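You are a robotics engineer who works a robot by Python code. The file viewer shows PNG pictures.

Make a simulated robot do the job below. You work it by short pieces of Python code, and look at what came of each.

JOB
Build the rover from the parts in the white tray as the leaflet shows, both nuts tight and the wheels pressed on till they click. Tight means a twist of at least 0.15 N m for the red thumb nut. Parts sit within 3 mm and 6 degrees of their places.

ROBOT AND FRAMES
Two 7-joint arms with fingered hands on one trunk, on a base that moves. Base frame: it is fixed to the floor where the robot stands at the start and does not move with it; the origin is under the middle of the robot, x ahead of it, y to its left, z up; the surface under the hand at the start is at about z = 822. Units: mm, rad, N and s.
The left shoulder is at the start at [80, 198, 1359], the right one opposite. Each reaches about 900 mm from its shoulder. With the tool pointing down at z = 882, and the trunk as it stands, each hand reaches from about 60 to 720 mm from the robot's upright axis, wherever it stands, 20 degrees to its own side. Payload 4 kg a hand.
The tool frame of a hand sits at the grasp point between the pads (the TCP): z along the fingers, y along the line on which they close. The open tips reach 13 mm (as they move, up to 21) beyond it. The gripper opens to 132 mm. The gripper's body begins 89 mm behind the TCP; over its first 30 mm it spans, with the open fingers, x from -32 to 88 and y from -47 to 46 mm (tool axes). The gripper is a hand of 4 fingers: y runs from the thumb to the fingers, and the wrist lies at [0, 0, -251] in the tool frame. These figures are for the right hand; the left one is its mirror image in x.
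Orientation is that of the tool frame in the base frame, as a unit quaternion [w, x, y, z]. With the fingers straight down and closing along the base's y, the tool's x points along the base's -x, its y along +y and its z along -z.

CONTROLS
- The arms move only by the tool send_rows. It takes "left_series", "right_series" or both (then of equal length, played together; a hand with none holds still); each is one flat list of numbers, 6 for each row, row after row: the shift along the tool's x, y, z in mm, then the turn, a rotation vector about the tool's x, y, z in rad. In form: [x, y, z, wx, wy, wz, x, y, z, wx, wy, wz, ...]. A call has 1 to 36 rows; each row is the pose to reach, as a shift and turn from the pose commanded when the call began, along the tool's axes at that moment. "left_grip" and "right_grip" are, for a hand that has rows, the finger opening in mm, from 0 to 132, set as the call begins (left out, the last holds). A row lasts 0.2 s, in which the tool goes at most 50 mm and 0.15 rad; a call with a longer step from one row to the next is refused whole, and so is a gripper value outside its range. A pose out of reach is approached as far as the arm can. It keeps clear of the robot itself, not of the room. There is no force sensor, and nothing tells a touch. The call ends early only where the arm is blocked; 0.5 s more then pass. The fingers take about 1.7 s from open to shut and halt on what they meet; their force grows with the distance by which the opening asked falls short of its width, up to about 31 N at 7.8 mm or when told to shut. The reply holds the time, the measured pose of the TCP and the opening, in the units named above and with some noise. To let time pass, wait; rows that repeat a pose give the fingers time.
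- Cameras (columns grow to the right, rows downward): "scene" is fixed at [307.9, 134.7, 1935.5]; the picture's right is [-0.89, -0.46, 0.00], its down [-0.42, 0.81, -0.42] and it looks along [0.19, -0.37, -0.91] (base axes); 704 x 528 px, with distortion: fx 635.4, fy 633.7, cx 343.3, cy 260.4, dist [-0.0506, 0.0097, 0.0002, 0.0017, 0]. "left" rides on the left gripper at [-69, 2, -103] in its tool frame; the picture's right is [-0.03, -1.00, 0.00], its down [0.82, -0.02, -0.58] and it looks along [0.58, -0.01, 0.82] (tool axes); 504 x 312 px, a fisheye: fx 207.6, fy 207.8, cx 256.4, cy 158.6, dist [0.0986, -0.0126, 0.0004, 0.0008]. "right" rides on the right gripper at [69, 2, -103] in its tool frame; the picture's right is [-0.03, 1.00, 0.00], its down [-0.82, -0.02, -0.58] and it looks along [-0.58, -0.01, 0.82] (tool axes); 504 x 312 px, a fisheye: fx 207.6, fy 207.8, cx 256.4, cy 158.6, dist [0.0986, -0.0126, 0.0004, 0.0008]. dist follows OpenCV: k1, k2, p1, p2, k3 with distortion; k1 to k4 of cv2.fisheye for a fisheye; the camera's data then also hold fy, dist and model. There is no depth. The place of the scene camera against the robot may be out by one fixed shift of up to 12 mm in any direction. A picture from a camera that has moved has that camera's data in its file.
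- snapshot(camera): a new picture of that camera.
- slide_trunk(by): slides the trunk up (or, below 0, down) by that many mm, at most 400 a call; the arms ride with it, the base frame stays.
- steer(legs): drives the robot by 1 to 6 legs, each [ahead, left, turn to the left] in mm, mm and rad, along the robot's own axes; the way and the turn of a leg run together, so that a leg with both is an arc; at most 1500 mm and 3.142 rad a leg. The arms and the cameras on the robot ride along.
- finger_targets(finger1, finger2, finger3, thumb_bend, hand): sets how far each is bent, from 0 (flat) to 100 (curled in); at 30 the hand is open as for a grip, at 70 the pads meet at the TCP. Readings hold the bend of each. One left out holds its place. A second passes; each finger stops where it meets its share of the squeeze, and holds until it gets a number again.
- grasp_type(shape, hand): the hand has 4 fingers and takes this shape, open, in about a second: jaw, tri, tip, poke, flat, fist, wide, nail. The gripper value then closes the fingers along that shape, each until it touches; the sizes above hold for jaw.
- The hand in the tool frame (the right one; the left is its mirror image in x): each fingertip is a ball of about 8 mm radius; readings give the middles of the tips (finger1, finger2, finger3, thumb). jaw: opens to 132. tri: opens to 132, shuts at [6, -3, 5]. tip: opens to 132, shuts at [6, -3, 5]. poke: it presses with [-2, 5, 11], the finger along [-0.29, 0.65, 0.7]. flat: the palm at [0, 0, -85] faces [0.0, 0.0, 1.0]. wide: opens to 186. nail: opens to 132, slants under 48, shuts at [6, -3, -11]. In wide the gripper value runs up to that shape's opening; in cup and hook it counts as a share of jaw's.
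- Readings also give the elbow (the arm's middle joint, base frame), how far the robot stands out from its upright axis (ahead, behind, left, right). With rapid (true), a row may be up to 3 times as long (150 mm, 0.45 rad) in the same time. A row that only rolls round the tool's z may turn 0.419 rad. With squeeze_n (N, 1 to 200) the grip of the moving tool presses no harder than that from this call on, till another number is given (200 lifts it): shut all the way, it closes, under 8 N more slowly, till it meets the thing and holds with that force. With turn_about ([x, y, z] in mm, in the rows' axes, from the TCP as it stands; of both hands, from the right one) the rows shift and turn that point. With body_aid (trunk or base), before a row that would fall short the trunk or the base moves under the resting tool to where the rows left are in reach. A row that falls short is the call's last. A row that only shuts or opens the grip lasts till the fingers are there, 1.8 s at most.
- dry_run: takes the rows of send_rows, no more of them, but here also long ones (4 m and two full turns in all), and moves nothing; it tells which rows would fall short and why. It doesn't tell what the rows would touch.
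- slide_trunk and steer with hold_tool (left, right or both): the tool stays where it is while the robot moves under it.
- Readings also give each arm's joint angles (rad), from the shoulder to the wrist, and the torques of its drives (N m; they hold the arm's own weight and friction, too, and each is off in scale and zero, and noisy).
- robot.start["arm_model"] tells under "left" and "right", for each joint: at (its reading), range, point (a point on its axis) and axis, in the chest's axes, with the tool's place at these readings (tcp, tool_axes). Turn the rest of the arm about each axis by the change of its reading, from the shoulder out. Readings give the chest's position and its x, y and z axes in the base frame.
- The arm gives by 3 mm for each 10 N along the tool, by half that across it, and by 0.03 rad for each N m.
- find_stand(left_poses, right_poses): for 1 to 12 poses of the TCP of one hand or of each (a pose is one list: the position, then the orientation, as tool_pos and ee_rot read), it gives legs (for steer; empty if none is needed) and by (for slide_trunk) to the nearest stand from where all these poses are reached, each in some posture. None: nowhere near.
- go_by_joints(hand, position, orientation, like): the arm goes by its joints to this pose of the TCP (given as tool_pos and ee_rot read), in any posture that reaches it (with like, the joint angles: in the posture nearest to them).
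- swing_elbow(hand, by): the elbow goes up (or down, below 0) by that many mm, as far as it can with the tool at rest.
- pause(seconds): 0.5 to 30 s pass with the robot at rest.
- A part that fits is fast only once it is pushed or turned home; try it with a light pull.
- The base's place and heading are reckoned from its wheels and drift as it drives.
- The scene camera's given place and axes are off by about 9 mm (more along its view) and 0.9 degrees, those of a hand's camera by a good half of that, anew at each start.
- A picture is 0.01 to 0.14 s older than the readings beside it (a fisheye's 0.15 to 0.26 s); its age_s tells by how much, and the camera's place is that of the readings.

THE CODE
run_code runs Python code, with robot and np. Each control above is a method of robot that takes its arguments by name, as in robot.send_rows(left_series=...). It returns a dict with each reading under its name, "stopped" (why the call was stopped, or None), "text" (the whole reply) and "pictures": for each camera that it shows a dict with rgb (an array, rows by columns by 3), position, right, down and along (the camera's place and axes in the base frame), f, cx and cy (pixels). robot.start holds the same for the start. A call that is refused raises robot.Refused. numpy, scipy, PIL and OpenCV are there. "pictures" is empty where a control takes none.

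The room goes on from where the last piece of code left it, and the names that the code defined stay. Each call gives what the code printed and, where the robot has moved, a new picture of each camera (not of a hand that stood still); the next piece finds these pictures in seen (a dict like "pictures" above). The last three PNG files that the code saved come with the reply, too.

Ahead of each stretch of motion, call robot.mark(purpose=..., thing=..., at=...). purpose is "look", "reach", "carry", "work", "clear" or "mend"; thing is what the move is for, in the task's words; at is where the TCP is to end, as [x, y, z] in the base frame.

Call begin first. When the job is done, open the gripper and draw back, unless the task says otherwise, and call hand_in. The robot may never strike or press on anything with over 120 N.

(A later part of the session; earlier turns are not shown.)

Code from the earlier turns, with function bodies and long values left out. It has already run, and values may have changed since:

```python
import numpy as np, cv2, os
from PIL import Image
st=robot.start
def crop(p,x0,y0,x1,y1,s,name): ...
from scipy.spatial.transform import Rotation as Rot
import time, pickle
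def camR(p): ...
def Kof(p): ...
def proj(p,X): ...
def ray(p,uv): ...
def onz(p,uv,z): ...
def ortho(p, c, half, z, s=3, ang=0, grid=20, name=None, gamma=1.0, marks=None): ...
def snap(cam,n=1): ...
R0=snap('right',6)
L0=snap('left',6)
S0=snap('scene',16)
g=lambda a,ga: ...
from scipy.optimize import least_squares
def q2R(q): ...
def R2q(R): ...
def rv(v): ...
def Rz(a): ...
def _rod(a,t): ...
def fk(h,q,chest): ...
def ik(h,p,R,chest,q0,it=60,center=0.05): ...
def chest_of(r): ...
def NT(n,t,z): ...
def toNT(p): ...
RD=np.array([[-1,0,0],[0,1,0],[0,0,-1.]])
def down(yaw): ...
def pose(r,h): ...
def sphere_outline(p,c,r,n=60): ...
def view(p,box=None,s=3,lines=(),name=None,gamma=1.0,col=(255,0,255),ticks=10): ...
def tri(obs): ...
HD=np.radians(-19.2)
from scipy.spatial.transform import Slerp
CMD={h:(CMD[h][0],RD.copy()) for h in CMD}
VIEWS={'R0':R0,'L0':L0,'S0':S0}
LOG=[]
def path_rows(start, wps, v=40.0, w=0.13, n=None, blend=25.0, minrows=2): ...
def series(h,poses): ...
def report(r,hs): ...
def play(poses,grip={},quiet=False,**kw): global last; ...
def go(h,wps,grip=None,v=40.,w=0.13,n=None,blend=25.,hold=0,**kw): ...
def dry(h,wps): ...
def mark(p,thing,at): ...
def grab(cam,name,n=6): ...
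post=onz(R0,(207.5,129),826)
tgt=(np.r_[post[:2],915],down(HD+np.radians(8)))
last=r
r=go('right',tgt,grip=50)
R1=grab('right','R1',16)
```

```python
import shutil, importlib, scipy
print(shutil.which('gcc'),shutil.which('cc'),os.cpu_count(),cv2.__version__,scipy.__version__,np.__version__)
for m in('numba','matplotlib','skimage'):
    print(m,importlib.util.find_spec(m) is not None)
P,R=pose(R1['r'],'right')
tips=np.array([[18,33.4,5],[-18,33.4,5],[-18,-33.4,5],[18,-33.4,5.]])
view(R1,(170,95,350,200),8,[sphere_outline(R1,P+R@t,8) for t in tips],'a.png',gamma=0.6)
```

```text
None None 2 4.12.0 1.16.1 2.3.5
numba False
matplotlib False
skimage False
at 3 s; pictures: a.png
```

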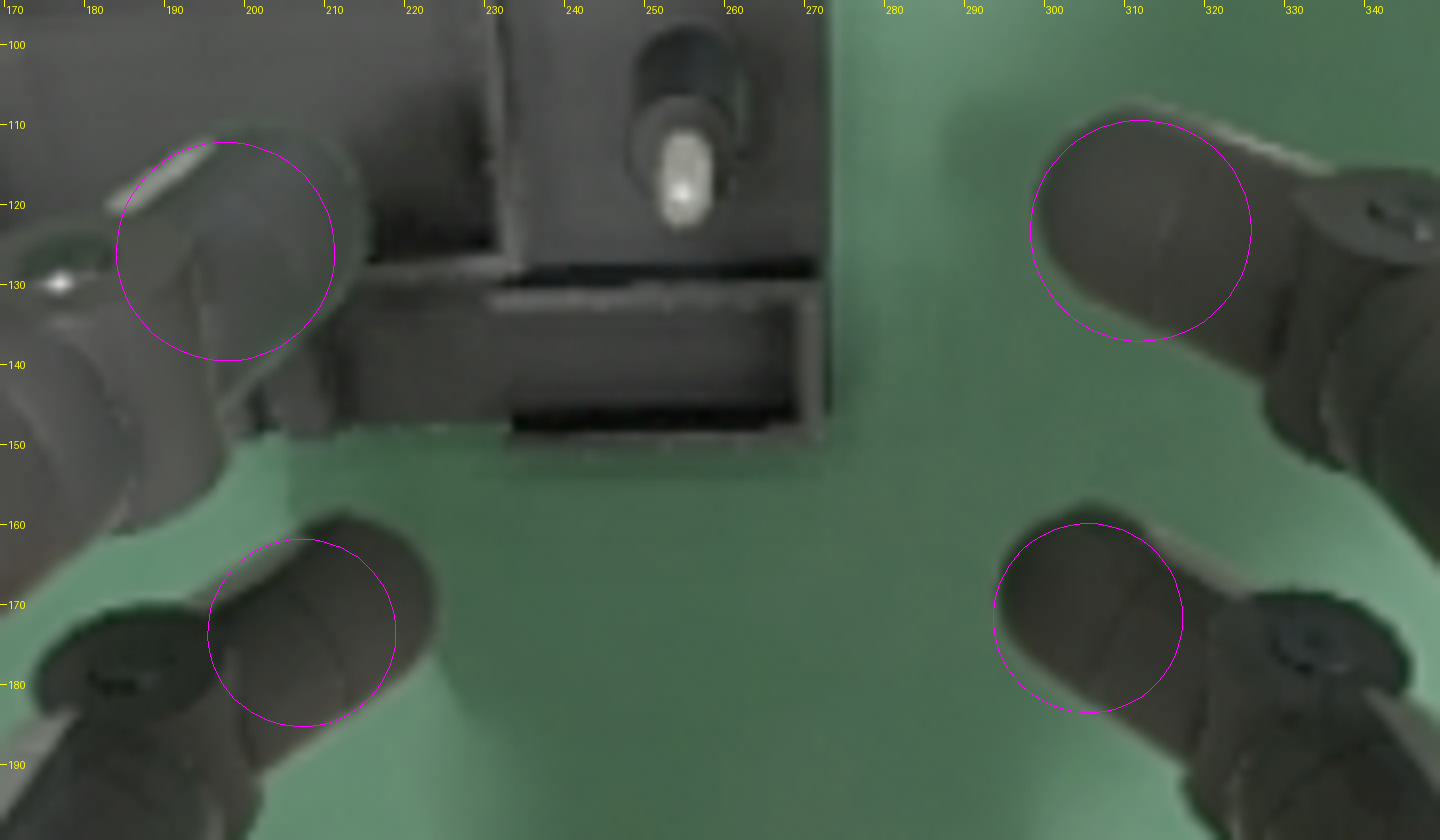

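```python
from scipy.ndimage import map_coordinates, gaussian_filter
def samp(img,uv):
    return np.stack([map_coordinates(img[...,c],[uv[...,1],uv[...,0]],order=3,mode='nearest',prefilter=False) for c in range(3)],-1)
from scipy.ndimage import spline_filter
def prep(p):
    if 'spl' not in p: p['spl']=np.stack([spline_filter(p['rgb'][...,c].astype(float),3) for c in range(3)],-1)
    return p['spl']
def edge_search(p,uv,nrm,rng=3.,wch=(1,1,1),thr=4):
    s=np.arange(-rng,rng+.01,0.125); pts=uv[:,None]+s[None,:,None]*nrm[:,None]
    tg=np.stack([-nrm[:,1],nrm[:,0]],1)[:,None]
    v=(samp(prep(p),pts)+samp(prep(p),pts+0.7*tg)+samp(prep(p),pts-0.7*tg))/3*np.array(wch)
    g=np.linalg.norm(np.gradient(v,s,axis=1),axis=2); g=gaussian_filter(g,(0,2))
    i=g.argmax(1); okk=(i>1)&(i<len(s)-2)&(g.max(1)>thr)
    return uv+s[i][:,None]*nrm,okk,g.max(1)
def toolcam(p,M):
    q=dict(p); q['position']=M[0]; q['right'],q['down'],q['along']=M[1].T; return q
# nominal mounts
MN={}
Rr=Rot.from_rotvec([-0.4782,-0.4912,1.5405]).as_matrix()
MN['right']=(np.array([69.4,2.3,-103.4]),Rr)
Mx=np.diag([-1,1,1.]); MN['left']=(Mx@MN['right'][0],None)
Pl,Rl=pose(st,'left'); MN['left']=(Mx@MN['right'][0],Rl.T@camR(L0))
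def mount(h,x): return (MN[h][0]+x[:3], rv(x[3:6])@MN[h][1])
def tip_pts(p,cen,rad,direc,span=75,rng=3):
    # outline points of a fingertip around the pixel centre cen, on the side facing direc (deg in picture)
    a=np.radians(direc+np.linspace(-span,span,25)); n=np.stack([np.cos(a),np.sin(a)],1)
    uv,okk,g=edge_search(p,np.array(cen)+rad*n,n,rng); return uv[okk]
TIPOBS={'right':[],'left':[]}
def tipc(op): y=op/2+8; return np.array([[18,y,5],[-18,y,5],[-18,-y,5],[18,-y,5.]])
for cen,rad,dr,c in[((312.3,120.7),13.2,200,0),((306,169.3),11.6,210,1),((212.3,170.6),11.6,-32,2)]:
    TIPOBS['right'].append((R1,tip_pts(R1,cen,rad,dr,rng=2),tipc(50.8)[c]))
for cen,rad,dr,c,sp in[((374,121.5),12,225,0,40),((361,168),10.7,215,1,45),((158.5,170.5),10.6,-50,2,70)]:
    TIPOBS['right'].append((R0,tip_pts(R0,cen,rad,dr,sp,rng=2),tipc(132)[c]))
for cen,rad,dr,c,sp in[((138,121),12.7,-50,1,75),((153,170.5),11.3,-52,0,75),((368,175.5),11.3,225,3,70),((385.5,128.5),12.7,220,2,60)]:
    TIPOBS['left'].append((L0,tip_pts(L0,cen,rad,dr,sp,rng=2),tipc(132)[c]))
def tipres(h,x,rad=8.):
    M=mount(h,x); out=[]
    for p,uv,c in TIPOBS[h]:
        d=ray(toolcam(p,M),uv); v=c-M[0]
        out.append(np.linalg.norm(np.cross(d,v),axis=1)-rad)
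    return np.concatenate(out)
CAL={}
for h in('right','left'):
    f=lambda x:np.r_[tipres(h,x,x[6])/0.3,x[:3]/4,x[3:6]/0.007,(x[6]-8)/0.3]
    s=least_squares(f,np.r_[np.zeros(6),8],loss='soft_l1'); CAL[h]=s.x[:6]
    print(h,s.x.round(4),tipres(h,s.x,s.x[6]).std(),[len(o[1]) for o in TIPOBS[h]],np.sqrt(np.diag(np.linalg.inv(s.jac.T@s.jac))).round(3))
q=toolcam(R1,mount('right',CAL['right'])); view(q,(170,95,350,200),8,[sphere_outline(q,t,8) for t in tipc(50.8)],'a.png',gamma=0.6)
q=toolcam(L0,mount('left',CAL['left'])); view(q,(80,90,430,230),4,[sphere_outline(q,t,8) for t in tipc(132)],'b.png',gamma=0.6)
def onx(q,uv,x):
    d=ray(q,uv)[0]; return q['position']+d*(x-q['position'][0])/d[0]
q1=toolcam(R1,mount('right',CAL['right'])); q0=toolcam(R0,mount('right',CAL['right']))
for xo in(9,10,11):
  print([onx(q1,uv,x).round(1) for uv,x in[((345,122),18+xo),((333,176),-18+xo),((390,157),18+xo),((177.5,126),18+xo),((186,177),-18+xo)]])
  print([onx(q0,uv,x).round(1) for uv,x in[((389,126),18+xo),((402,164),18+xo),((127,131),18+xo)]])
```

```text
right [ 1.7177e+00 -3.4450e-01 -2.9970e+00  1.0800e-02 -5.0000e-04  3.3000e-03
  8.5707e+00] 0.30395535962468667 [25, 25, 25, 25, 25, 25] [0.505 0.471 0.453 0.002 0.005 0.002 0.084]
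left [ 2.3632e+00  3.8169e+00  4.7733e+00  8.0000e-04 -2.7000e-03 -7.6000e-03
  8.0437e+00] 0.19195915657703286 [25, 25, 25, 25] [0.365 0.611 0.341 0.003 0.003 0.002 0.104]
[array([ 27. ,  44.7, -13.4]), array([ -9. ,  45. , -13.1]), array([ 27. ,  53.3, -44.7]), array([ 27. , -40.6, -14.4]), array([ -9. , -45. , -11.9])]
[array([ 27. ,  68.7, -17. ]), array([ 27. ,  56.3, -49.5]), array([ 27. , -69.9, -16.6])]
[array([ 28. ,  43.8, -15.5]), array([ -8. ,  44.4, -14.2]), array([ 28. ,  52.2, -46.1]), array([ 28. , -39.7, -16.4]), array([ -8. , -44.4, -13.1])]
[array([ 28. ,  67.2, -19. ]), array([ 28. ,  55.1, -50.8]), array([ 28. , -68.3, -18.6])]
[array([ 29. ,  42.8, -17.7]), array([ -7. ,  43.9, -15.4]), array([ 29. ,  51. , -47.5]), array([ 29. , -38.7, -18.5]), array([ -7. , -43.8, -14.2])]
[array([ 29. ,  65.7, -21. ]), array([ 29. ,  53.8, -52.1]), array([ 29. , -66.6, -20.7])]
at 3 s; pictures: a.png, b.png
```

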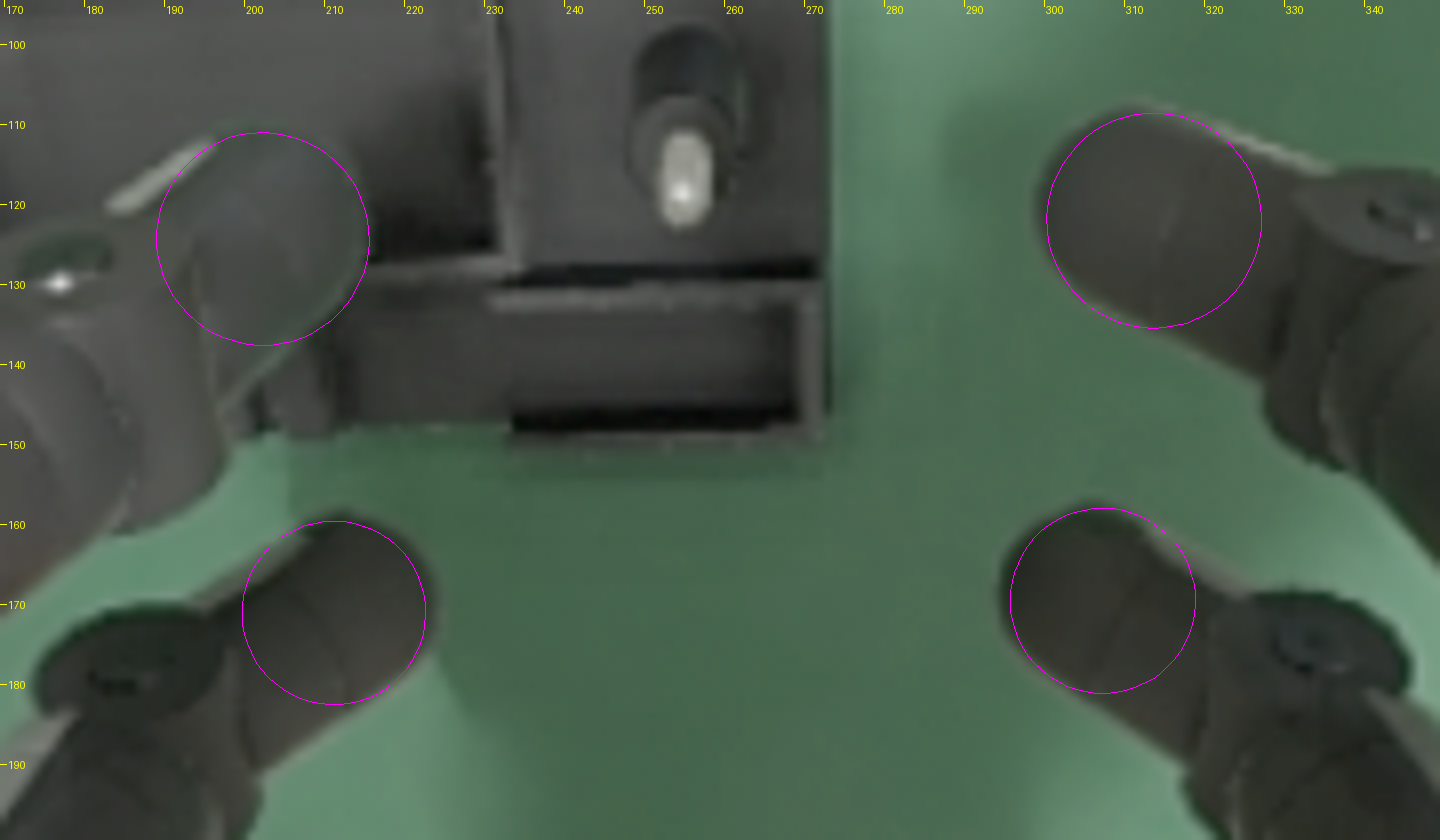

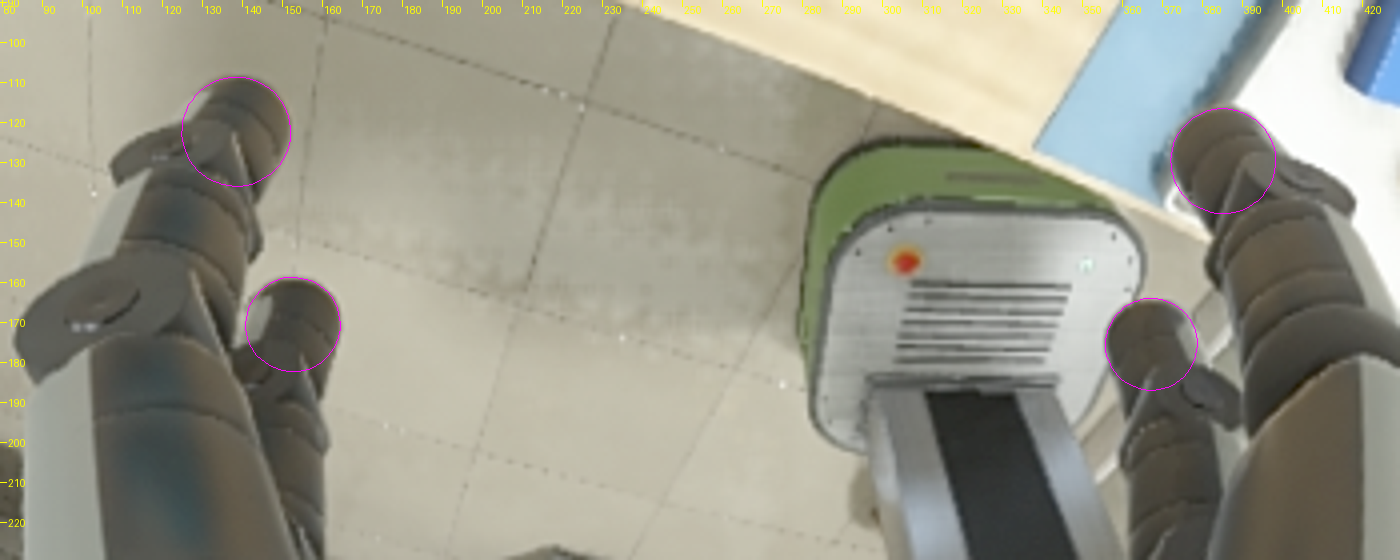

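```python
import scipy.sparse as sp
# ---------- primitives: (kind, name, centre, R, size)
def Box(name,lo,hi,T=None):
    lo=np.array(lo,float);hi=np.array(hi,float); c=(lo+hi)/2; R=np.eye(3)
    if T is not None: c=T[0]+T[1]@c; R=T[1]
    return ('box',name,c,R,np.abs(hi-lo)/2)
_AXR={2:np.eye(3),0:np.array([[0,0,1],[1,0,0],[0,1,0.]]),1:np.array([[0,1,0],[0,0,1],[1,0,0.]])}
def Cyl(name,c,axis,r,a0,a1,T=None,rin=0.):
    c=np.array(c,float); c[axis]=(a0+a1)/2; R=_AXR[axis]
    if T is not None: c=T[0]+T[1]@c; R=T[1]@R
    return ('cyl',name,c,R,np.array([r,rin,abs(a1-a0)/2]))
def Sph(name,c,r): return ('sph',name,np.array(c,float),np.eye(3),np.array([r,r,r]))
def Seg(name,a,b,r):
    a=np.array(a,float);b=np.array(b,float); z=b-a; L=np.linalg.norm(z); z/=L; x=np.cross(z,[0.31,0.5,0.81]); x/=np.linalg.norm(x)
    return ('cyl',name,(a+b)/2,np.stack([x,np.cross(z,x),z],1),np.array([r,0,L/2]))
def xf(prims,T): return [(k,n,T[0]+T[1]@c,T[1]@R,s) for k,n,c,R,s in prims]
_G=np.array([[a,b,c] for a in(-1,0,1) for b in(-1,0,1) for c in(-1,0,1)],float)
SS=3; _RAYS={}
def camrays(p,box):
    key=(p['model'],box)
    if key not in _RAYS:
        x0,y0,x1,y1=box
        u=x0+(np.arange((x1-x0)*SS)+.5)/SS-.5; v=y0+(np.arange((y1-y0)*SS)+.5)/SS-.5
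        U,V=np.meshgrid(u,v); rs=np.random.RandomState(0)
        U=U+(rs.rand(*U.shape)-.5)/SS; V=V+(rs.rand(*V.shape)-.5)/SS
        q=dict(p); q['right'],q['down'],q['along']=np.eye(3)
        if len(_RAYS)>30: _RAYS.clear()
        _RAYS[key]=ray(q,np.stack([U,V],-1)).reshape(U.shape+(3,)).astype(np.float32)
    return _RAYS[key]
def cast(p,box,prims):
    D=camrays(p,box); H,W=D.shape[:2]; Rc=camR(p); o=p['position']
    zb=np.full((H,W),1e9,np.float32); lab=np.zeros((H,W),np.int32); ang=np.zeros((H,W),np.float32)
    ext=np.array([s if k!='cyl' else [s[0],s[0],s[2]] for k,n,c,R,s in prims])
    allp=np.array([c+(_G*e)@R.T for (k,n,c,R,s),e in zip(prims,ext)]); UV=(proj(p,allp)-box[:2]+.5)*SS
    for i,(k,n,c,R,s) in enumerate(prims):
        uv=UV[i]; a0,b0=np.maximum(np.floor(uv.min(0))-6,0).astype(int); a1,b1=np.minimum(np.ceil(uv.max(0))+6,[W,H]).astype(int)
        if a1<=a0 or b1<=b0: continue
        d=D[b0:b1,a0:a1]@(Rc.T@R).astype(np.float32); oo=(R.T@(o-c)).astype(np.float32); s=s.astype(np.float32)
        an=None
        with np.errstate(all='ignore'):
            if k=='box':
                tn=[];tf=[]
                for j in range(3):
                    iv=1/d[...,j]; m=-oo[j]*iv; e=np.abs(iv)*s[j]; tn.append(m-e); tf.append(m+e)
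                t=np.maximum(np.maximum(tn[0],tn[1]),tn[2]); hit=t<np.minimum(np.minimum(tf[0],tf[1]),tf[2])
                f=np.where(t==tn[2],2,np.where(t==tn[1],1,0))
            elif k=='sph':
                b=d@oo; ds=b*b-(oo@oo-s[0]**2); hit=ds>0; t=-b-np.sqrt(ds); f=np.zeros(t.shape,int)
            else:
                A=d[...,0]**2+d[...,1]**2; B=d[...,0]*oo[0]+d[...,1]*oo[1]; C=oo[0]**2+oo[1]**2
                ds=np.sqrt(B*B-A*(C-s[0]**2)); t0=(-B-ds)/A; t1=(-B+ds)/A
                iv=1/d[...,2]; m=-oo[2]*iv; e=np.abs(iv)*s[2]; z0=m-e; z1=m+e
                t=np.maximum(t0,z0); te=np.minimum(t1,z1); hit=t<te; f=np.where(t0>z0,3,2)
                if s[1]>0:
                    di=np.sqrt(B*B-A*(C-s[1]**2)); i0=(-B-di)/A; i1=(-B+di)/A
                    ins=(t>i0)&(t<i1); t=np.where(ins,i1,t); f=np.where(ins,4,f); hit&=t<te
                an=np.arctan2(oo[1]+t*d[...,1],oo[0]+t*d[...,0])
            z=zb[b0:b1,a0:a1]; m=hit&(t>0)&(t<z)
        z[m]=t[m]; lab[b0:b1,a0:a1][m]=(1+i*5+f)[m]
        if an is not None: ang[b0:b1,a0:a1][m]=an[m]
    return lab,ang,zb
def _dn(a,sig):
    a=cv2.resize(a,(a.shape[1]//SS,a.shape[0]//SS),interpolation=cv2.INTER_AREA)
    return cv2.GaussianBlur(a,(0,0),sig)
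def _hp(a,w,hs): 
    ww=cv2.GaussianBlur(w,(0,0),hs)+1e-4
    if a.ndim==3: return a-0.9*cv2.GaussianBlur(a*w[...,None],(0,0),hs)/ww[...,None]
    return a-0.9*cv2.GaussianBlur(a*w,(0,0),hs)/ww
def shade(lab,ang,C):
    return C[lab,0]+C[lab,1]*np.cos(ang)[...,None]+C[lab,2]*np.sin(ang)[...,None]
def rfit(views,scene,x0,steps,free=None,prior=None,iters=6,sig=0.6,hs=3.,pre=0.,gam=0.6,verbose=True,extra=None,sigma=3.):
    # views: list of dict(box=,rgb=,mask=optional) ; scene(x,i)->(camera,prims); prims whose name starts with '#' only hide
    x=dict(x0); free=free or list(steps); out=None
    sg=np.hypot(sig,pre)
    for it in range(iters+1):
        Js=[];rs=[];out=[]
        for i,V in enumerate(views):
            box=V['box']; cam,prims=scene(x,i); lab,ang,zb=cast(cam,box,prims)
            obs=(255*(V['rgb'][box[1]:box[3],box[0]:box[2]]/255.)**gam).astype(np.float32)
            if pre: obs=cv2.GaussianBlur(obs,(0,0),pre)
            hide=np.zeros(1+5*len(prims),bool)
            for j,pr in enumerate(prims): hide[1+5*j:6+5*j]=pr[1].startswith('#')
            w=(_dn(hide[lab].astype(np.float32),1.0)<0.05).astype(np.float32)
            fg=_dn(((lab>0)&~hide[lab]).astype(np.float32),0.5)>0.05
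            w*=cv2.dilate(fg.astype(np.uint8),np.ones((9,9),np.uint8))
            if V.get('mask') is not None: w*=V['mask'][box[1]:box[3],box[0]:box[2]]
            m=w>0; cnt=np.bincount(lab.ravel(),minlength=len(hide)); B=[];key=[]
            for l in np.nonzero((cnt>0)&~hide)[0]:
                mk=(lab==l).astype(np.float32); B.append(_hp(_dn(mk,sg),w,hs)[m]); key.append((l,0))
                if l>0 and (l-1)%5>=3 and cnt[l]>150:
                    B.append(_hp(_dn(mk*np.cos(ang),sg),w,hs)[m]); key.append((l,1)); B.append(_hp(_dn(mk*np.sin(ang),sg),w,hs)[m]); key.append((l,2))
            B=np.array(B,float).T; mean=obs[m].mean(0); y=_hp(obs-mean,w,hs)[m].astype(float); wt=np.ones(len(y))
            reg=np.diag([1e-3 if k[1]==0 else 0.3 for k in key])
            for k_ in range(3):
                G=np.linalg.inv((B*wt[:,None]).T@B+reg); c=G@((B*wt[:,None]).T@y); e=y-B@c
                en=np.linalg.norm(e,axis=1); sc=max(3*np.median(en),6); wt=1/(1+(en/sc)**2)
            C=np.zeros((len(hide),3,3),np.float32)
            for (l,k_),cc in zip(key,c): C[l,k_]=cc
            base=_dn(shade(lab,ang,C),sg); out.append((obs,base+mean,w,np.sqrt((en**2).mean()/3)))
            if it==iters: continue
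            J=np.zeros((len(y),3,len(free)))
            for k_,nm in enumerate(free):
                if V.get('skip') and V['skip'](nm): continue
                ims=[]
                for sgn in(1,-1):
                    x2=dict(x); x2[nm]+=sgn*steps[nm]; cam2,pr2=scene(x2,i); l2,a2,_=cast(cam2,box,pr2)
                    bad=(cnt[l2]==0); l2=np.where(bad,lab,l2); a2=np.where(l2==lab,ang,a2); ims.append(_dn(shade(l2,a2,C),sg))
                J[:,:,k_]=_hp((ims[0]-ims[1])/2,w,hs)[m]
            Jf=J.reshape(len(y),-1); Jf=Jf-B@(G@((B*wt[:,None]).T@Jf)); J=Jf.reshape(J.shape)
            sw=np.sqrt(wt)/(sigma*6)*V.get('w',1.)
            Js.append((J*sw[:,None,None]).reshape(-1,len(free))); rs.append((e*sw[:,None]).ravel())
        if it==iters: break
        stp=np.array([steps[k] for k in free])
        if prior:
            for k,(m0,s0) in prior.items():
                if k in free:
                    row=np.zeros((1,len(free))); row[0,free.index(k)]=steps[k]/s0; Js.append(row); rs.append([(m0-x[k])/s0])
        if extra:
            e0=extra(x); Je=np.zeros((len(e0),len(free)))
            for k_,nm in enumerate(free):
                x2=dict(x); x2[nm]+=steps[nm]*0.01; Je[:,k_]=(extra(x2)-e0)*100
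            Js.append(Je); rs.append(-e0)
        J=np.concatenate(Js); r_=np.concatenate(rs); Hs=J.T@J; cov=np.linalg.inv(Hs+1e-3*np.eye(len(free)))
        dx=np.linalg.solve(Hs+0.03*np.eye(len(free)),J.T@r_); mx=np.abs(dx).max()
        if mx>4: dx*=4/mx
        for k_,nm in enumerate(free): x[nm]+=dx[k_]*steps[nm]
    sd={k:np.sqrt(cov[j,j])*steps[k] for j,k in enumerate(free)} if iters else {}
    if verbose and iters: print('rms',[round(float(o[3]),1) for o in out],'laststep %.2f'%mx,'  '.join('%s=%.4g±%.2g'%(k,x[k],sd[k]) if abs(x[k])<100 else '%s=%.2f±%.2g'%(k,x[k],sd[k]) for k in free))
    return x,out
def showfit(out,name,s=4):
    rows=[]
    for obs,ren,w,_ in out:
        a=np.concatenate([obs,np.where(w[...,None]>0,ren,obs*0.3)],1); rows.append(a)
    Wm=max(a.shape[1] for a in rows); im=np.concatenate([np.pad(a,((0,2),(0,Wm-a.shape[1]),(0,0))) for a in rows],0)
    s=min(s,1600/im.shape[1]); Image.fromarray(np.clip(im,0,255).astype(np.uint8)).resize((int(im.shape[1]*s),int(im.shape[0]*s)),Image.BICUBIC).save(name)
def overlay(cam,prims,box,s=6,name=None,gamma=0.6):
    box=tuple(int(b) for b in box); lab,_,_=cast(cam,box,prims); I=np.array(view(cam,box,s,gamma=gamma))
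    L=cv2.resize(cv2.medianBlur((lab%251).astype(np.uint8),3),(I.shape[1],I.shape[0]),interpolation=cv2.INTER_NEAREST)
    e=np.zeros(L.shape,bool); e[:-1]|=L[:-1]!=L[1:]; e[:,:-1]|=L[:,:-1]!=L[:,1:]
    I[e]=(0.35*I[e]+0.65*np.array([255,0,255])).astype(np.uint8); I=Image.fromarray(I)
    if name: I.save(name)
    return I
# tool pose of a view (from the camera's given place) and the corrected camera
def toolpose(p):
    h=p['cam']; R=camR(p)@MN[h][1].T; return p['position']-R@MN[h][0],R
def truecam(p,cal=None,dT=None):
    h=p['cam']; P,R=toolpose(p); M=mount(h,CAL[h] if cal is None else cal)
    if dT is not None: P=P+dT[:3]; R=rv(dT[3:])@R
    return toolcam(p,(P+R@M[0],R@M[1]))
def fingers(p,T=None,grow=1.5,h=None):
    r=p['r']; h=h or p['cam']; out=[]
    for t in np.array(r[h+'_fingertips']):
        sg=np.sign(t[1]); y=abs(t[1]); x=18*np.sign(t[0])
        dj=np.array([x,sg*np.interp(y,[8,33,74],[26,45,69]),np.interp(y,[8,33,74],[-9,-13.5,-17])+t[2]-5]); mj=np.array([x,sg*np.interp(y,[8,33,74],[47,53,56]),np.interp(y,[8,33,74],[-37,-45,-49])])
        bs=np.array([x,sg*34,-88.]); t=np.array([x,t[1],t[2]])
        out+=[Sph('#f',t,8+grow),Seg('#f',t,dj,8.5+grow),Sph('#f',dj,12+grow),Seg('#f',dj,mj,10+grow),Sph('#f',mj,13+grow),Seg('#f',mj,bs,11+grow)]
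    return xf(out,T if T is not None else toolpose(p))
CH=dict(L=75.,W=49.,T=4.,wh=10.,wt=2.3,pl=41.,pw=24.5,bl=38.5,bw=21.,bh=10.,bt=2.3,s0=1.6,s1=8.6,sw=9.7,sh=10.,pu=58.,pr=6.,ph=27.,sr=2.8,st=42.)
def chassis(x,T):
    L,W,Tk,wh,wt=x['L'],x['W'],x['T'],x['wh'],x['wt']; o=[Box('base',(-L,-W,0),(L,W,Tk))]
    for a in(1,-1):
        for b in(1,-1):
            o+=[Box('ow',(a*(L-x['pl']),b*(W-wt),Tk),(a*L,b*W,wh)),Box('iw',(a*(L-x['pl']),b*(W-x['pw']),Tk),(a*L,b*(W-x['pw']+wt),wh)),Box('ew',(a*(L-wt),b*(W-wt),Tk),(a*L,b*(W-x['pw']+wt),wh))]
            vc=W-x['pw']/2
            o+=[Box('stop',(a*x['s0'],b*(vc-x['sw']),Tk),(a*x['s1'],b*(vc+x['sw']),x['sh']))]
        o+=[Box('bs',(-x['bl'],a*(x['bw']-x['bt']),Tk),(x['bl'],a*x['bw'],x['bh'])),Box('be',(a*(x['bl']-x['bt']),-x['bw']+x['bt'],Tk),(a*x['bl'],x['bw']-x['bt'],x['bh']))]
        o+=[Cyl('post',(a*x['pu'],0,0),2,x['pr'],Tk,x['ph']),Cyl('stud',(a*x['pu'],0,0),2,x['sr'],x['ph'],x['st'])]
    return xf(o,T)
c1=truecam(R1); c0=truecam(R0)
print('stud tips',tri([(c1,(254.7,119.3)),(c0,(203.7,139.3))]))
print('corner',tri([(c1,(117,70.8)),(c0,(128.3,94.8))]),tri([(c1,(271.5,149.3)),(c0,(215.3,155.3))]))
A=onz(c1,(117,70.8),832);B=onz(c1,(271.5,149.3),832); cc=(A+B)/2; print(cc,np.linalg.norm(A-B))
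yaw=HD+np.radians(9)+np.pi/2
T=(np.r_[cc[:2],822],Rz(yaw))
overlay(c1,chassis(CH,T)+fingers(R1),(110,42,285,160),8,'a.png')
overlay(c0,chassis(CH,T)+fingers(R0),(115,85,230,165),10,'b.png')
```

```text
stud tips (array([ 422.81140424, -508.89998535,  859.87991793]), [array([0.2, 0.2]), array([-0.1, -0.1])])
corner (array([ 349.00214166, -629.56690502,  836.78929655]), [array([-0.,  0.]), array([ 0., -0.])]) (array([ 473.32841102, -502.72363618,  831.02662597]), [array([-0.2, -0.6]), array([0.1, 0.4])])
[ 411.22797029 -567.85866441  832.        ] 180.44942424649523
at 3 s; pictures: a.png, b.png
```

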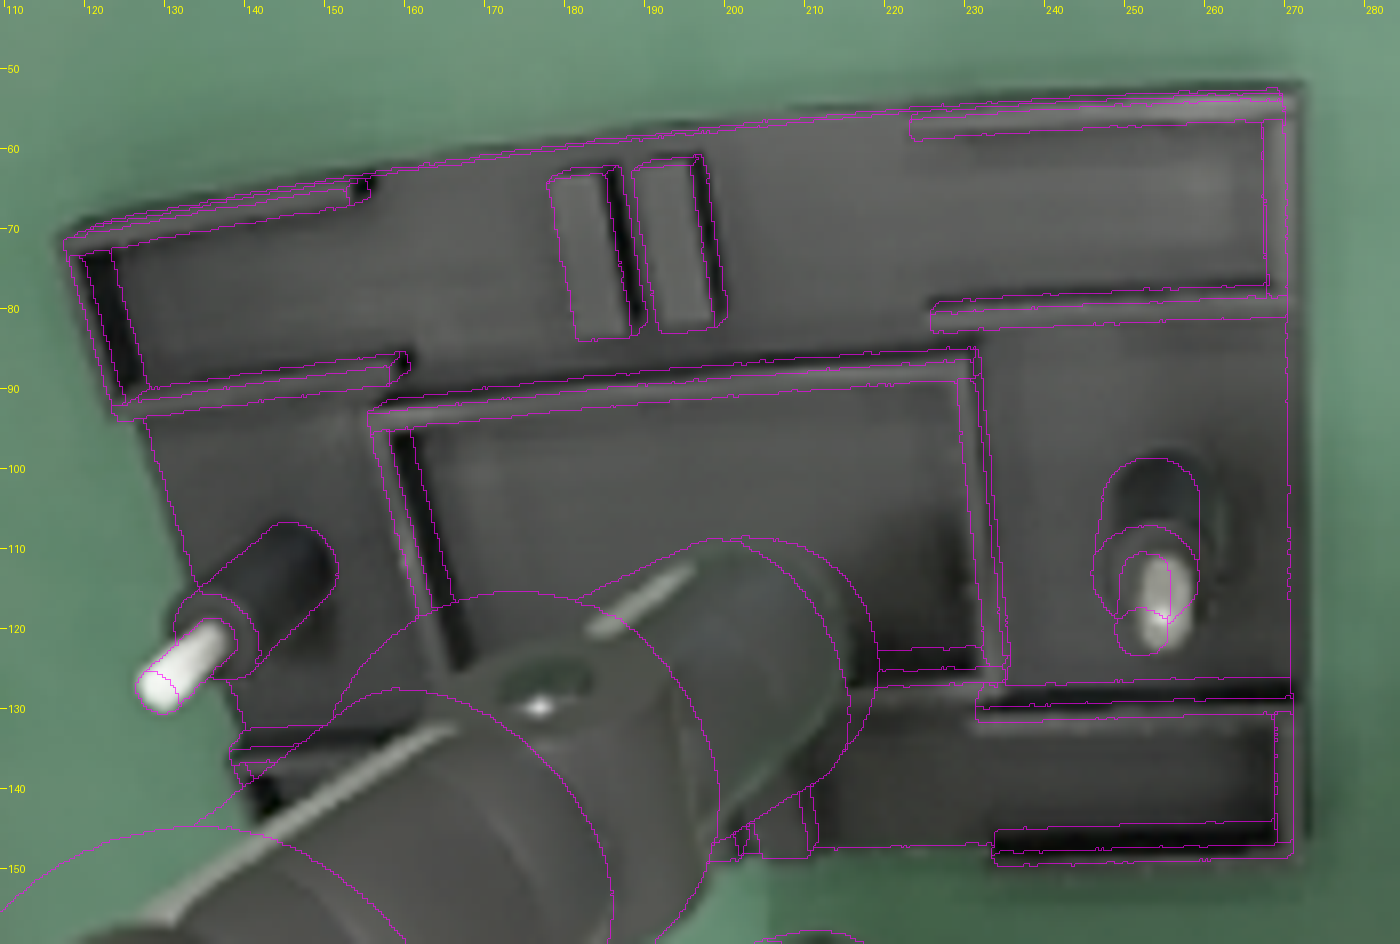

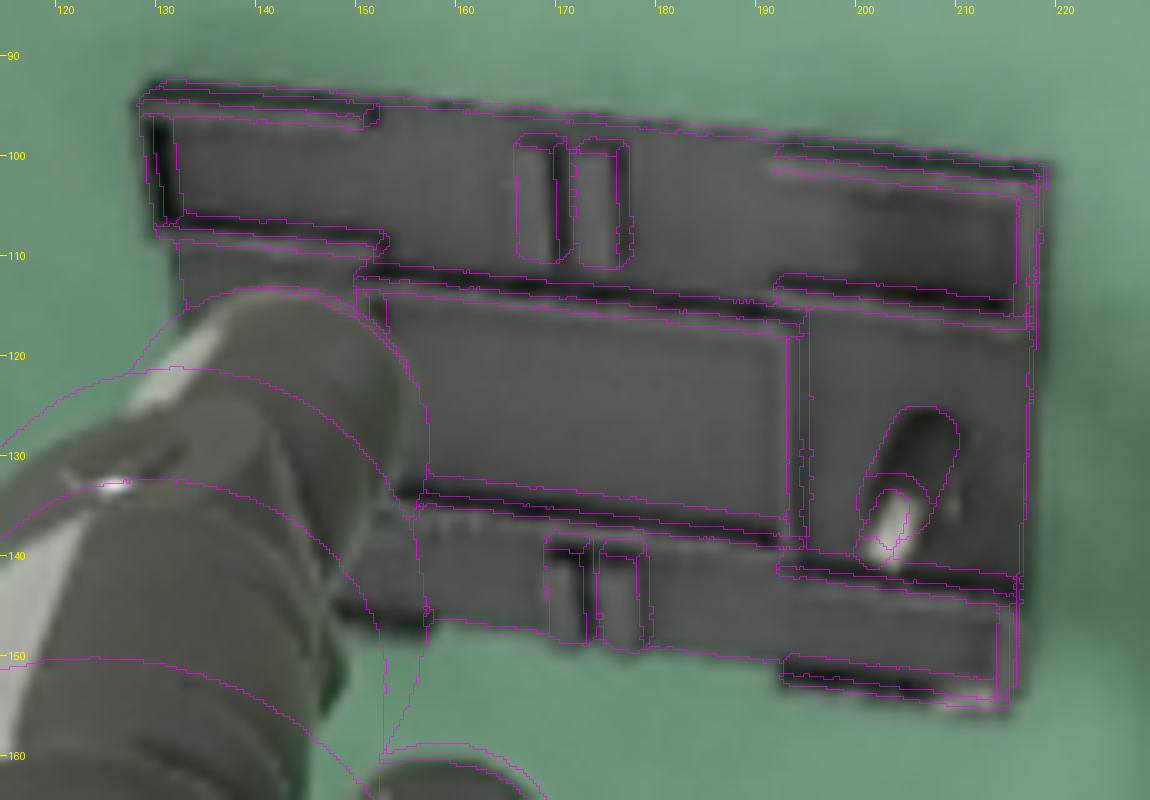

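```python
t0=time.time()
CK=['c0','c1','c2','c3','c4','c5']
def calx(x): return np.array([x[k] for k in CK])
vs=[dict(box=(110,44,282,158),rgb=R1['rgb'],p=R1),dict(box=(120,86,226,162),rgb=R0['rgb'],p=R0)]
def sc(x,i):
    p=vs[i]['p']; T=(np.array([x['x'],x['y'],x['z']]),Rz(x['a']))
    return truecam(p,calx(x)),chassis(x,T)+fingers(p)
x=dict(CH,x=cc[0]+0.2,y=cc[1]+0.6,z=822.,a=yaw,**dict(zip(CK,CAL['right']))); x['bw']=22; x['pu']=59
steps={k:0.4 for k in list(CH)+['x','y','z','c0','c1','c2']}; steps.update(a=0.004,c3=0.002,c4=0.002,c5=0.003)
prior={k:(x[k],2.) for k in CH}; prior.update(z=(822.5,1.5),T=(3.5,0.7),c0=(x['c0'],0.7),c1=(x['c1'],0.7),c2=(x['c2'],1.),c3=(x['c3'],0.004),c4=(x['c4'],0.005),c5=(x['c5'],0.004))
x,out=rfit(vs,sc,x,steps,free=['x','y','z','a','L','W','pu','bw','bl','c3','c4'],prior=prior,iters=3,pre=0.8)
x,out=rfit(vs,sc,x,steps,prior=prior,iters=4)
showfit(out,'a.png'); print(time.time()-t0); XCH=x
```

```text
rms [4.7, 4.0] laststep 0.86 x=411.12±0.095  y=-567.15±0.099  z=822.43±0.13  a=1.393±0.0005  L=75.86±0.09  W=49.85±0.041  pu=59.5±0.091  bw=21.9±0.052  bl=37.95±0.081  c3=0.008842±0.00042  c4=0.0007774±0.00039
rms [5.5, 5.5] laststep 0.97 L=76.61±0.062  W=49.98±0.043  T=3.725±0.19  wh=10.09±0.19  wt=2.747±0.051  pl=43.27±0.11  pw=24.91±0.067  bl=37.81±0.062  bw=22±0.039  bh=11.11±0.2  bt=2.292±0.075  s0=2.285±0.051  s1=8.248±0.051  sw=9.453±0.072  sh=10.37±0.22  pu=59.54±0.052  pr=6.839±0.092  ph=26.65±0.23  sr=2.409±0.049  st=40.29±0.27  x=411.66±0.09  y=-566.75±0.097  z=822.48±0.52  c0=1.094±0.1  c1=-0.2558±0.11  c2=-2.96±0.5  a=1.392±0.00038  c3=0.008291±0.00027  c4=0.001641±0.00025  c5=0.002982±0.00031
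29.02716088294983
at 3 s; pictures: a.png
```

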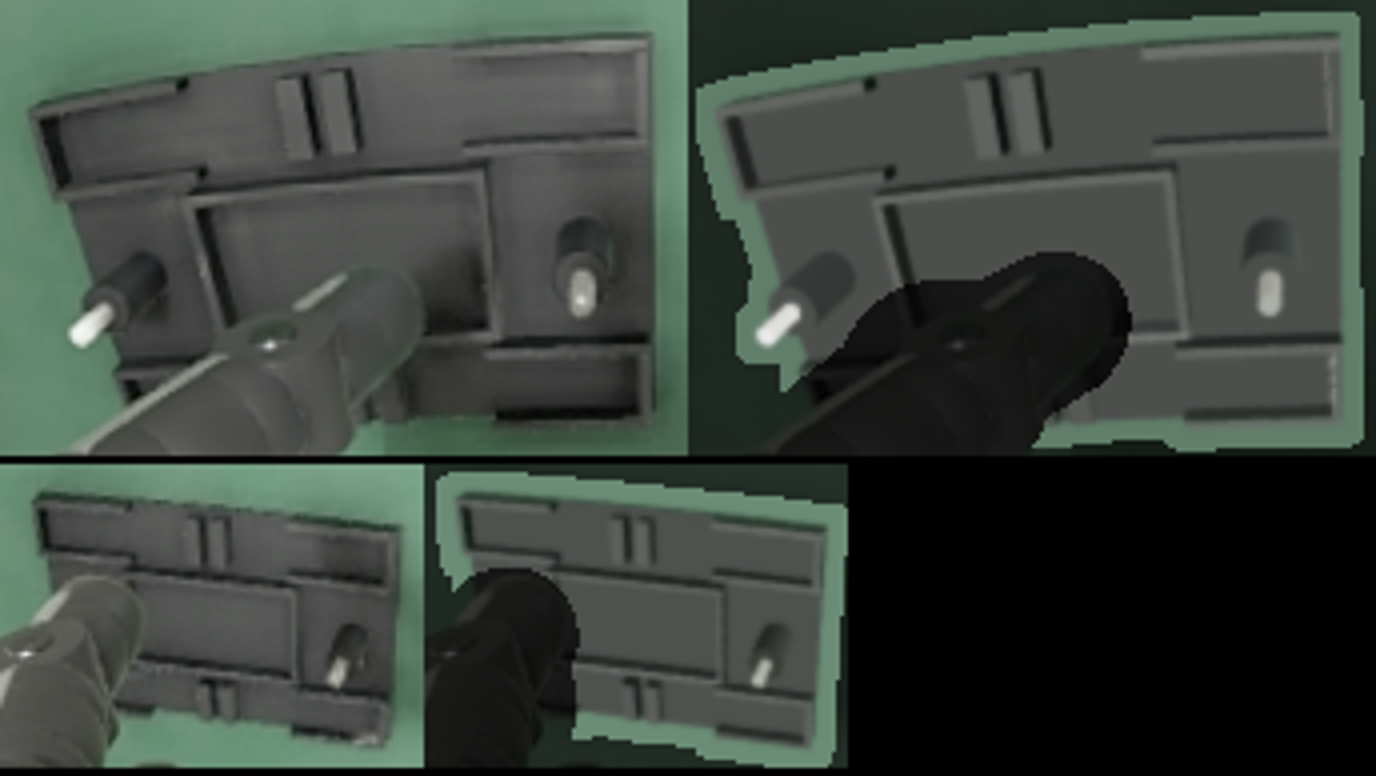

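```python
CAL['right']=calx(XCH); CH={k:XCH[k] for k in CH}
def sync(h,p=None,rot=True):
    if p is None: p=snap(h,1); p['cam']=h
    P,R=toolpose(p); d=toNT(P-CMD[h][0]).round(2); a=Rot.from_matrix(R@CMD[h][1].T).as_rotvec().round(4)
    CMD[h]=(P,R if rot else CMD[h][1]); print('sync',h,d,a)
sync('right',R1)
Tc=(np.array([XCH['x'],XCH['y'],XCH['z']]),Rz(XCH['a']))
post=Tc[0]+Tc[1]@[CH['pu'],0,22]
Rg=down(XCH['a']-np.pi/2); Pg=post-Rg@[18,0,5]
print(toNT(post),toNT(Pg))
mark('reach','chassis',Pg)
r=go('right',[(Pg+[0,0,35],Rg),(Pg,Rg)],grip=30,v=25)
R2=grab('right','R2',10); c2=truecam(R2)
overlay(c2,chassis(CH,Tc)+fingers(R2,grow=0),(60,20,380,250),4.5,'a.png')
print(r['right_fingertips'],toolpose(R2)[0]-Pg)
```

```text
sync right [-2.1  -0.77  0.79] [-0.0038  0.001   0.0017]
[ 565.86887538 -341.02558326  844.47790662] [ 583.64905287 -338.22107111  849.47790662]
right NT [ 583.6 -337.4  849.3] err [-0.   0.8 -0.2] rot [ 0.002 -0.    -0.008] open 28.8 q [0.72 0.14 0.66 0.9  2.43 2.1  0.32]
t 4.6 stopped None chest z 1358.0
[[19.0, 22.0, 4.6], [-18.2, 21.8, 4.1], [-17.1, -21.9, 4.8], [17.9, -22.1, 5.9]] [ 1.63286042  1.33319382 -0.56793655]
at 5 s; pictures: scene, right, a.png
```

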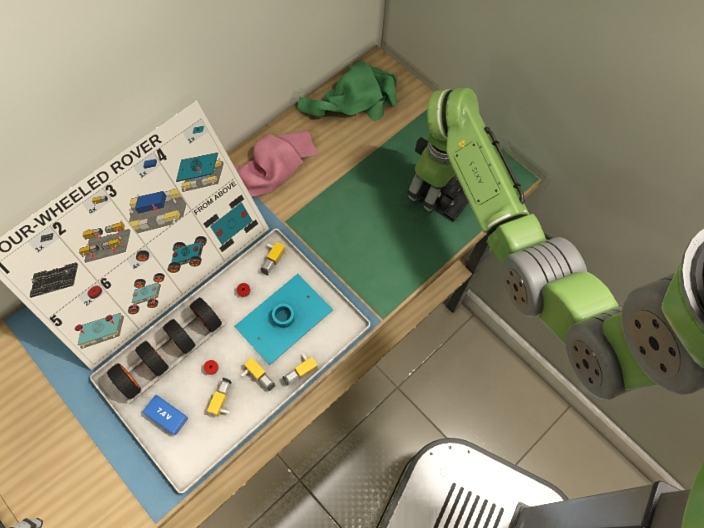

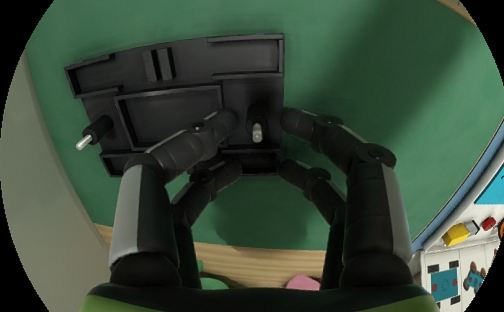

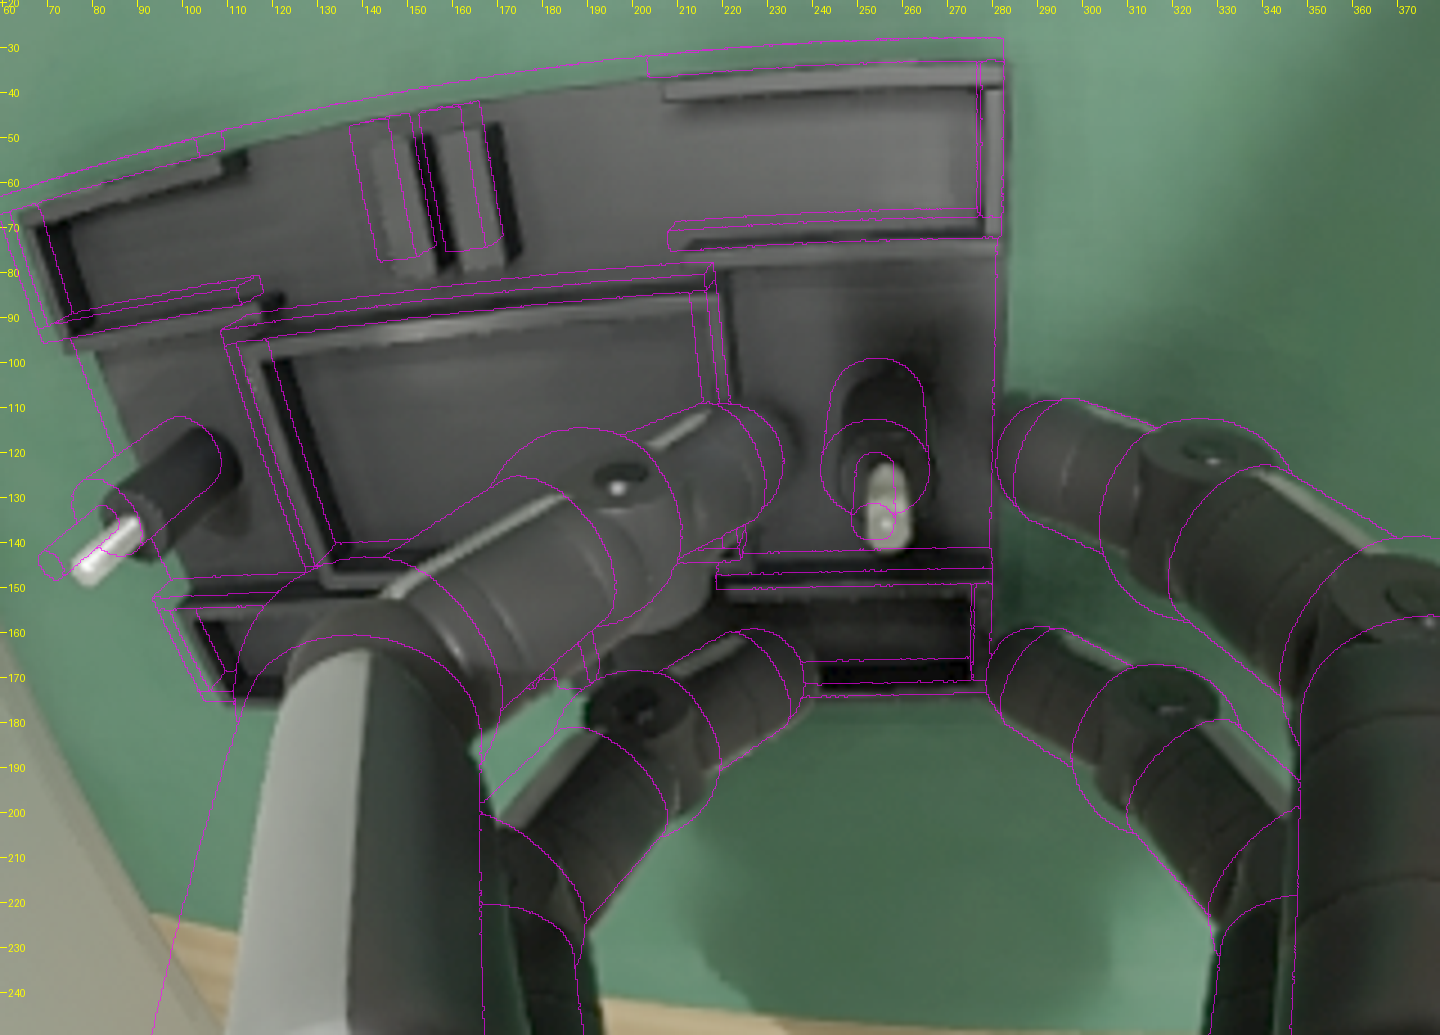

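```python
PK=['x','y','z','a','b','c']
def Tof(x,pre=''): return (np.array([x[pre+'x'],x[pre+'y'],x[pre+'z']]),Rz(x[pre+'a'])@rv([x.get(pre+'b',0),x.get(pre+'c',0),0]))
vs=[dict(box=(110,44,282,158),rgb=R1['rgb'],p=R1),dict(box=(120,86,226,162),rgb=R0['rgb'],p=R0),dict(box=(56,26,292,184),rgb=R2['rgb'],p=R2)]
for i,V in enumerate(vs): V['skip']=(lambda i:lambda nm:nm[0]=='v' and nm[1]!=str(i))(i)
def sc(x,i):
    p=vs[i]['p']; return truecam(p),chassis(x,Tof(x,'v%d'%i))+fingers(p)
x=dict(CH); steps={k:0.35 for k in CH}
for i in range(3):
    for k in PK: x['v%d'%i+k]=XCH.get(k,0.); steps['v%d'%i+k]=0.4 if k in'xyz' else 0.004
x['v2x']+=2.8; x['v2y']+=0.5; x['v2z']-=1
vv=vs; vs=[vv[2]]; 
def sc2(x,i): return truecam(R2),chassis(x,Tof(x,'v2'))+fingers(R2)
x,out=rfit([dict(vv[2],skip=None)],sc2,x,steps,free=['v2'+k for k in PK],iters=5,pre=1.2)
vs=vv
prior={k:(CH[k],1.5) for k in CH}; prior.update(T=(3.7,0.5),W=(50,0.02))
x,out=rfit(vs,sc,x,steps,prior=prior,iters=4); showfit(out,'a.png'); X3=x
```

```text
rms [4.0] laststep 0.13 v2x=414.98±0.029  v2y=-565.44±0.043  v2z=820.50±0.07  v2a=1.395±0.00047  v2b=0.003869±0.0013  v2c=-0.005137±0.00097
rms [5.5, 5.6, 6.2] laststep 0.35 L=76.54±0.038  W=49.99±0.017  T=3.772±0.092  wh=10.31±0.092  wt=2.62±0.024  pl=43.38±0.067  pw=24.84±0.031  bl=37.82±0.034  bw=22.07±0.024  bh=11.77±0.096  bt=2.346±0.04  s0=2.165±0.032  s1=8.302±0.031  sw=9.414±0.04  sh=10.88±0.11  pu=59.51±0.037  pr=6.85±0.044  ph=26.59±0.12  sr=2.479±0.028  st=39.53±0.12  v0x=411.59±0.027  v0y=-566.68±0.037  v0z=822.39±0.11  v0a=1.392±0.00034  v0b=0.003396±0.00088  v0c=0.0006386±0.00081  v1x=411.66±0.058  v1y=-566.80±0.071  v1z=822.14±0.14  v1a=1.393±0.00074  v1b=0.002555±0.0012  v1c=-0.001768±0.0012  v2x=415.08±0.019  v2y=-565.58±0.03  v2z=820.19±0.096  v2a=1.395±0.00025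  v2b=0.003087±0.00066  v2c=-0.003612±0.00057
at 5 s; pictures: a.png
```

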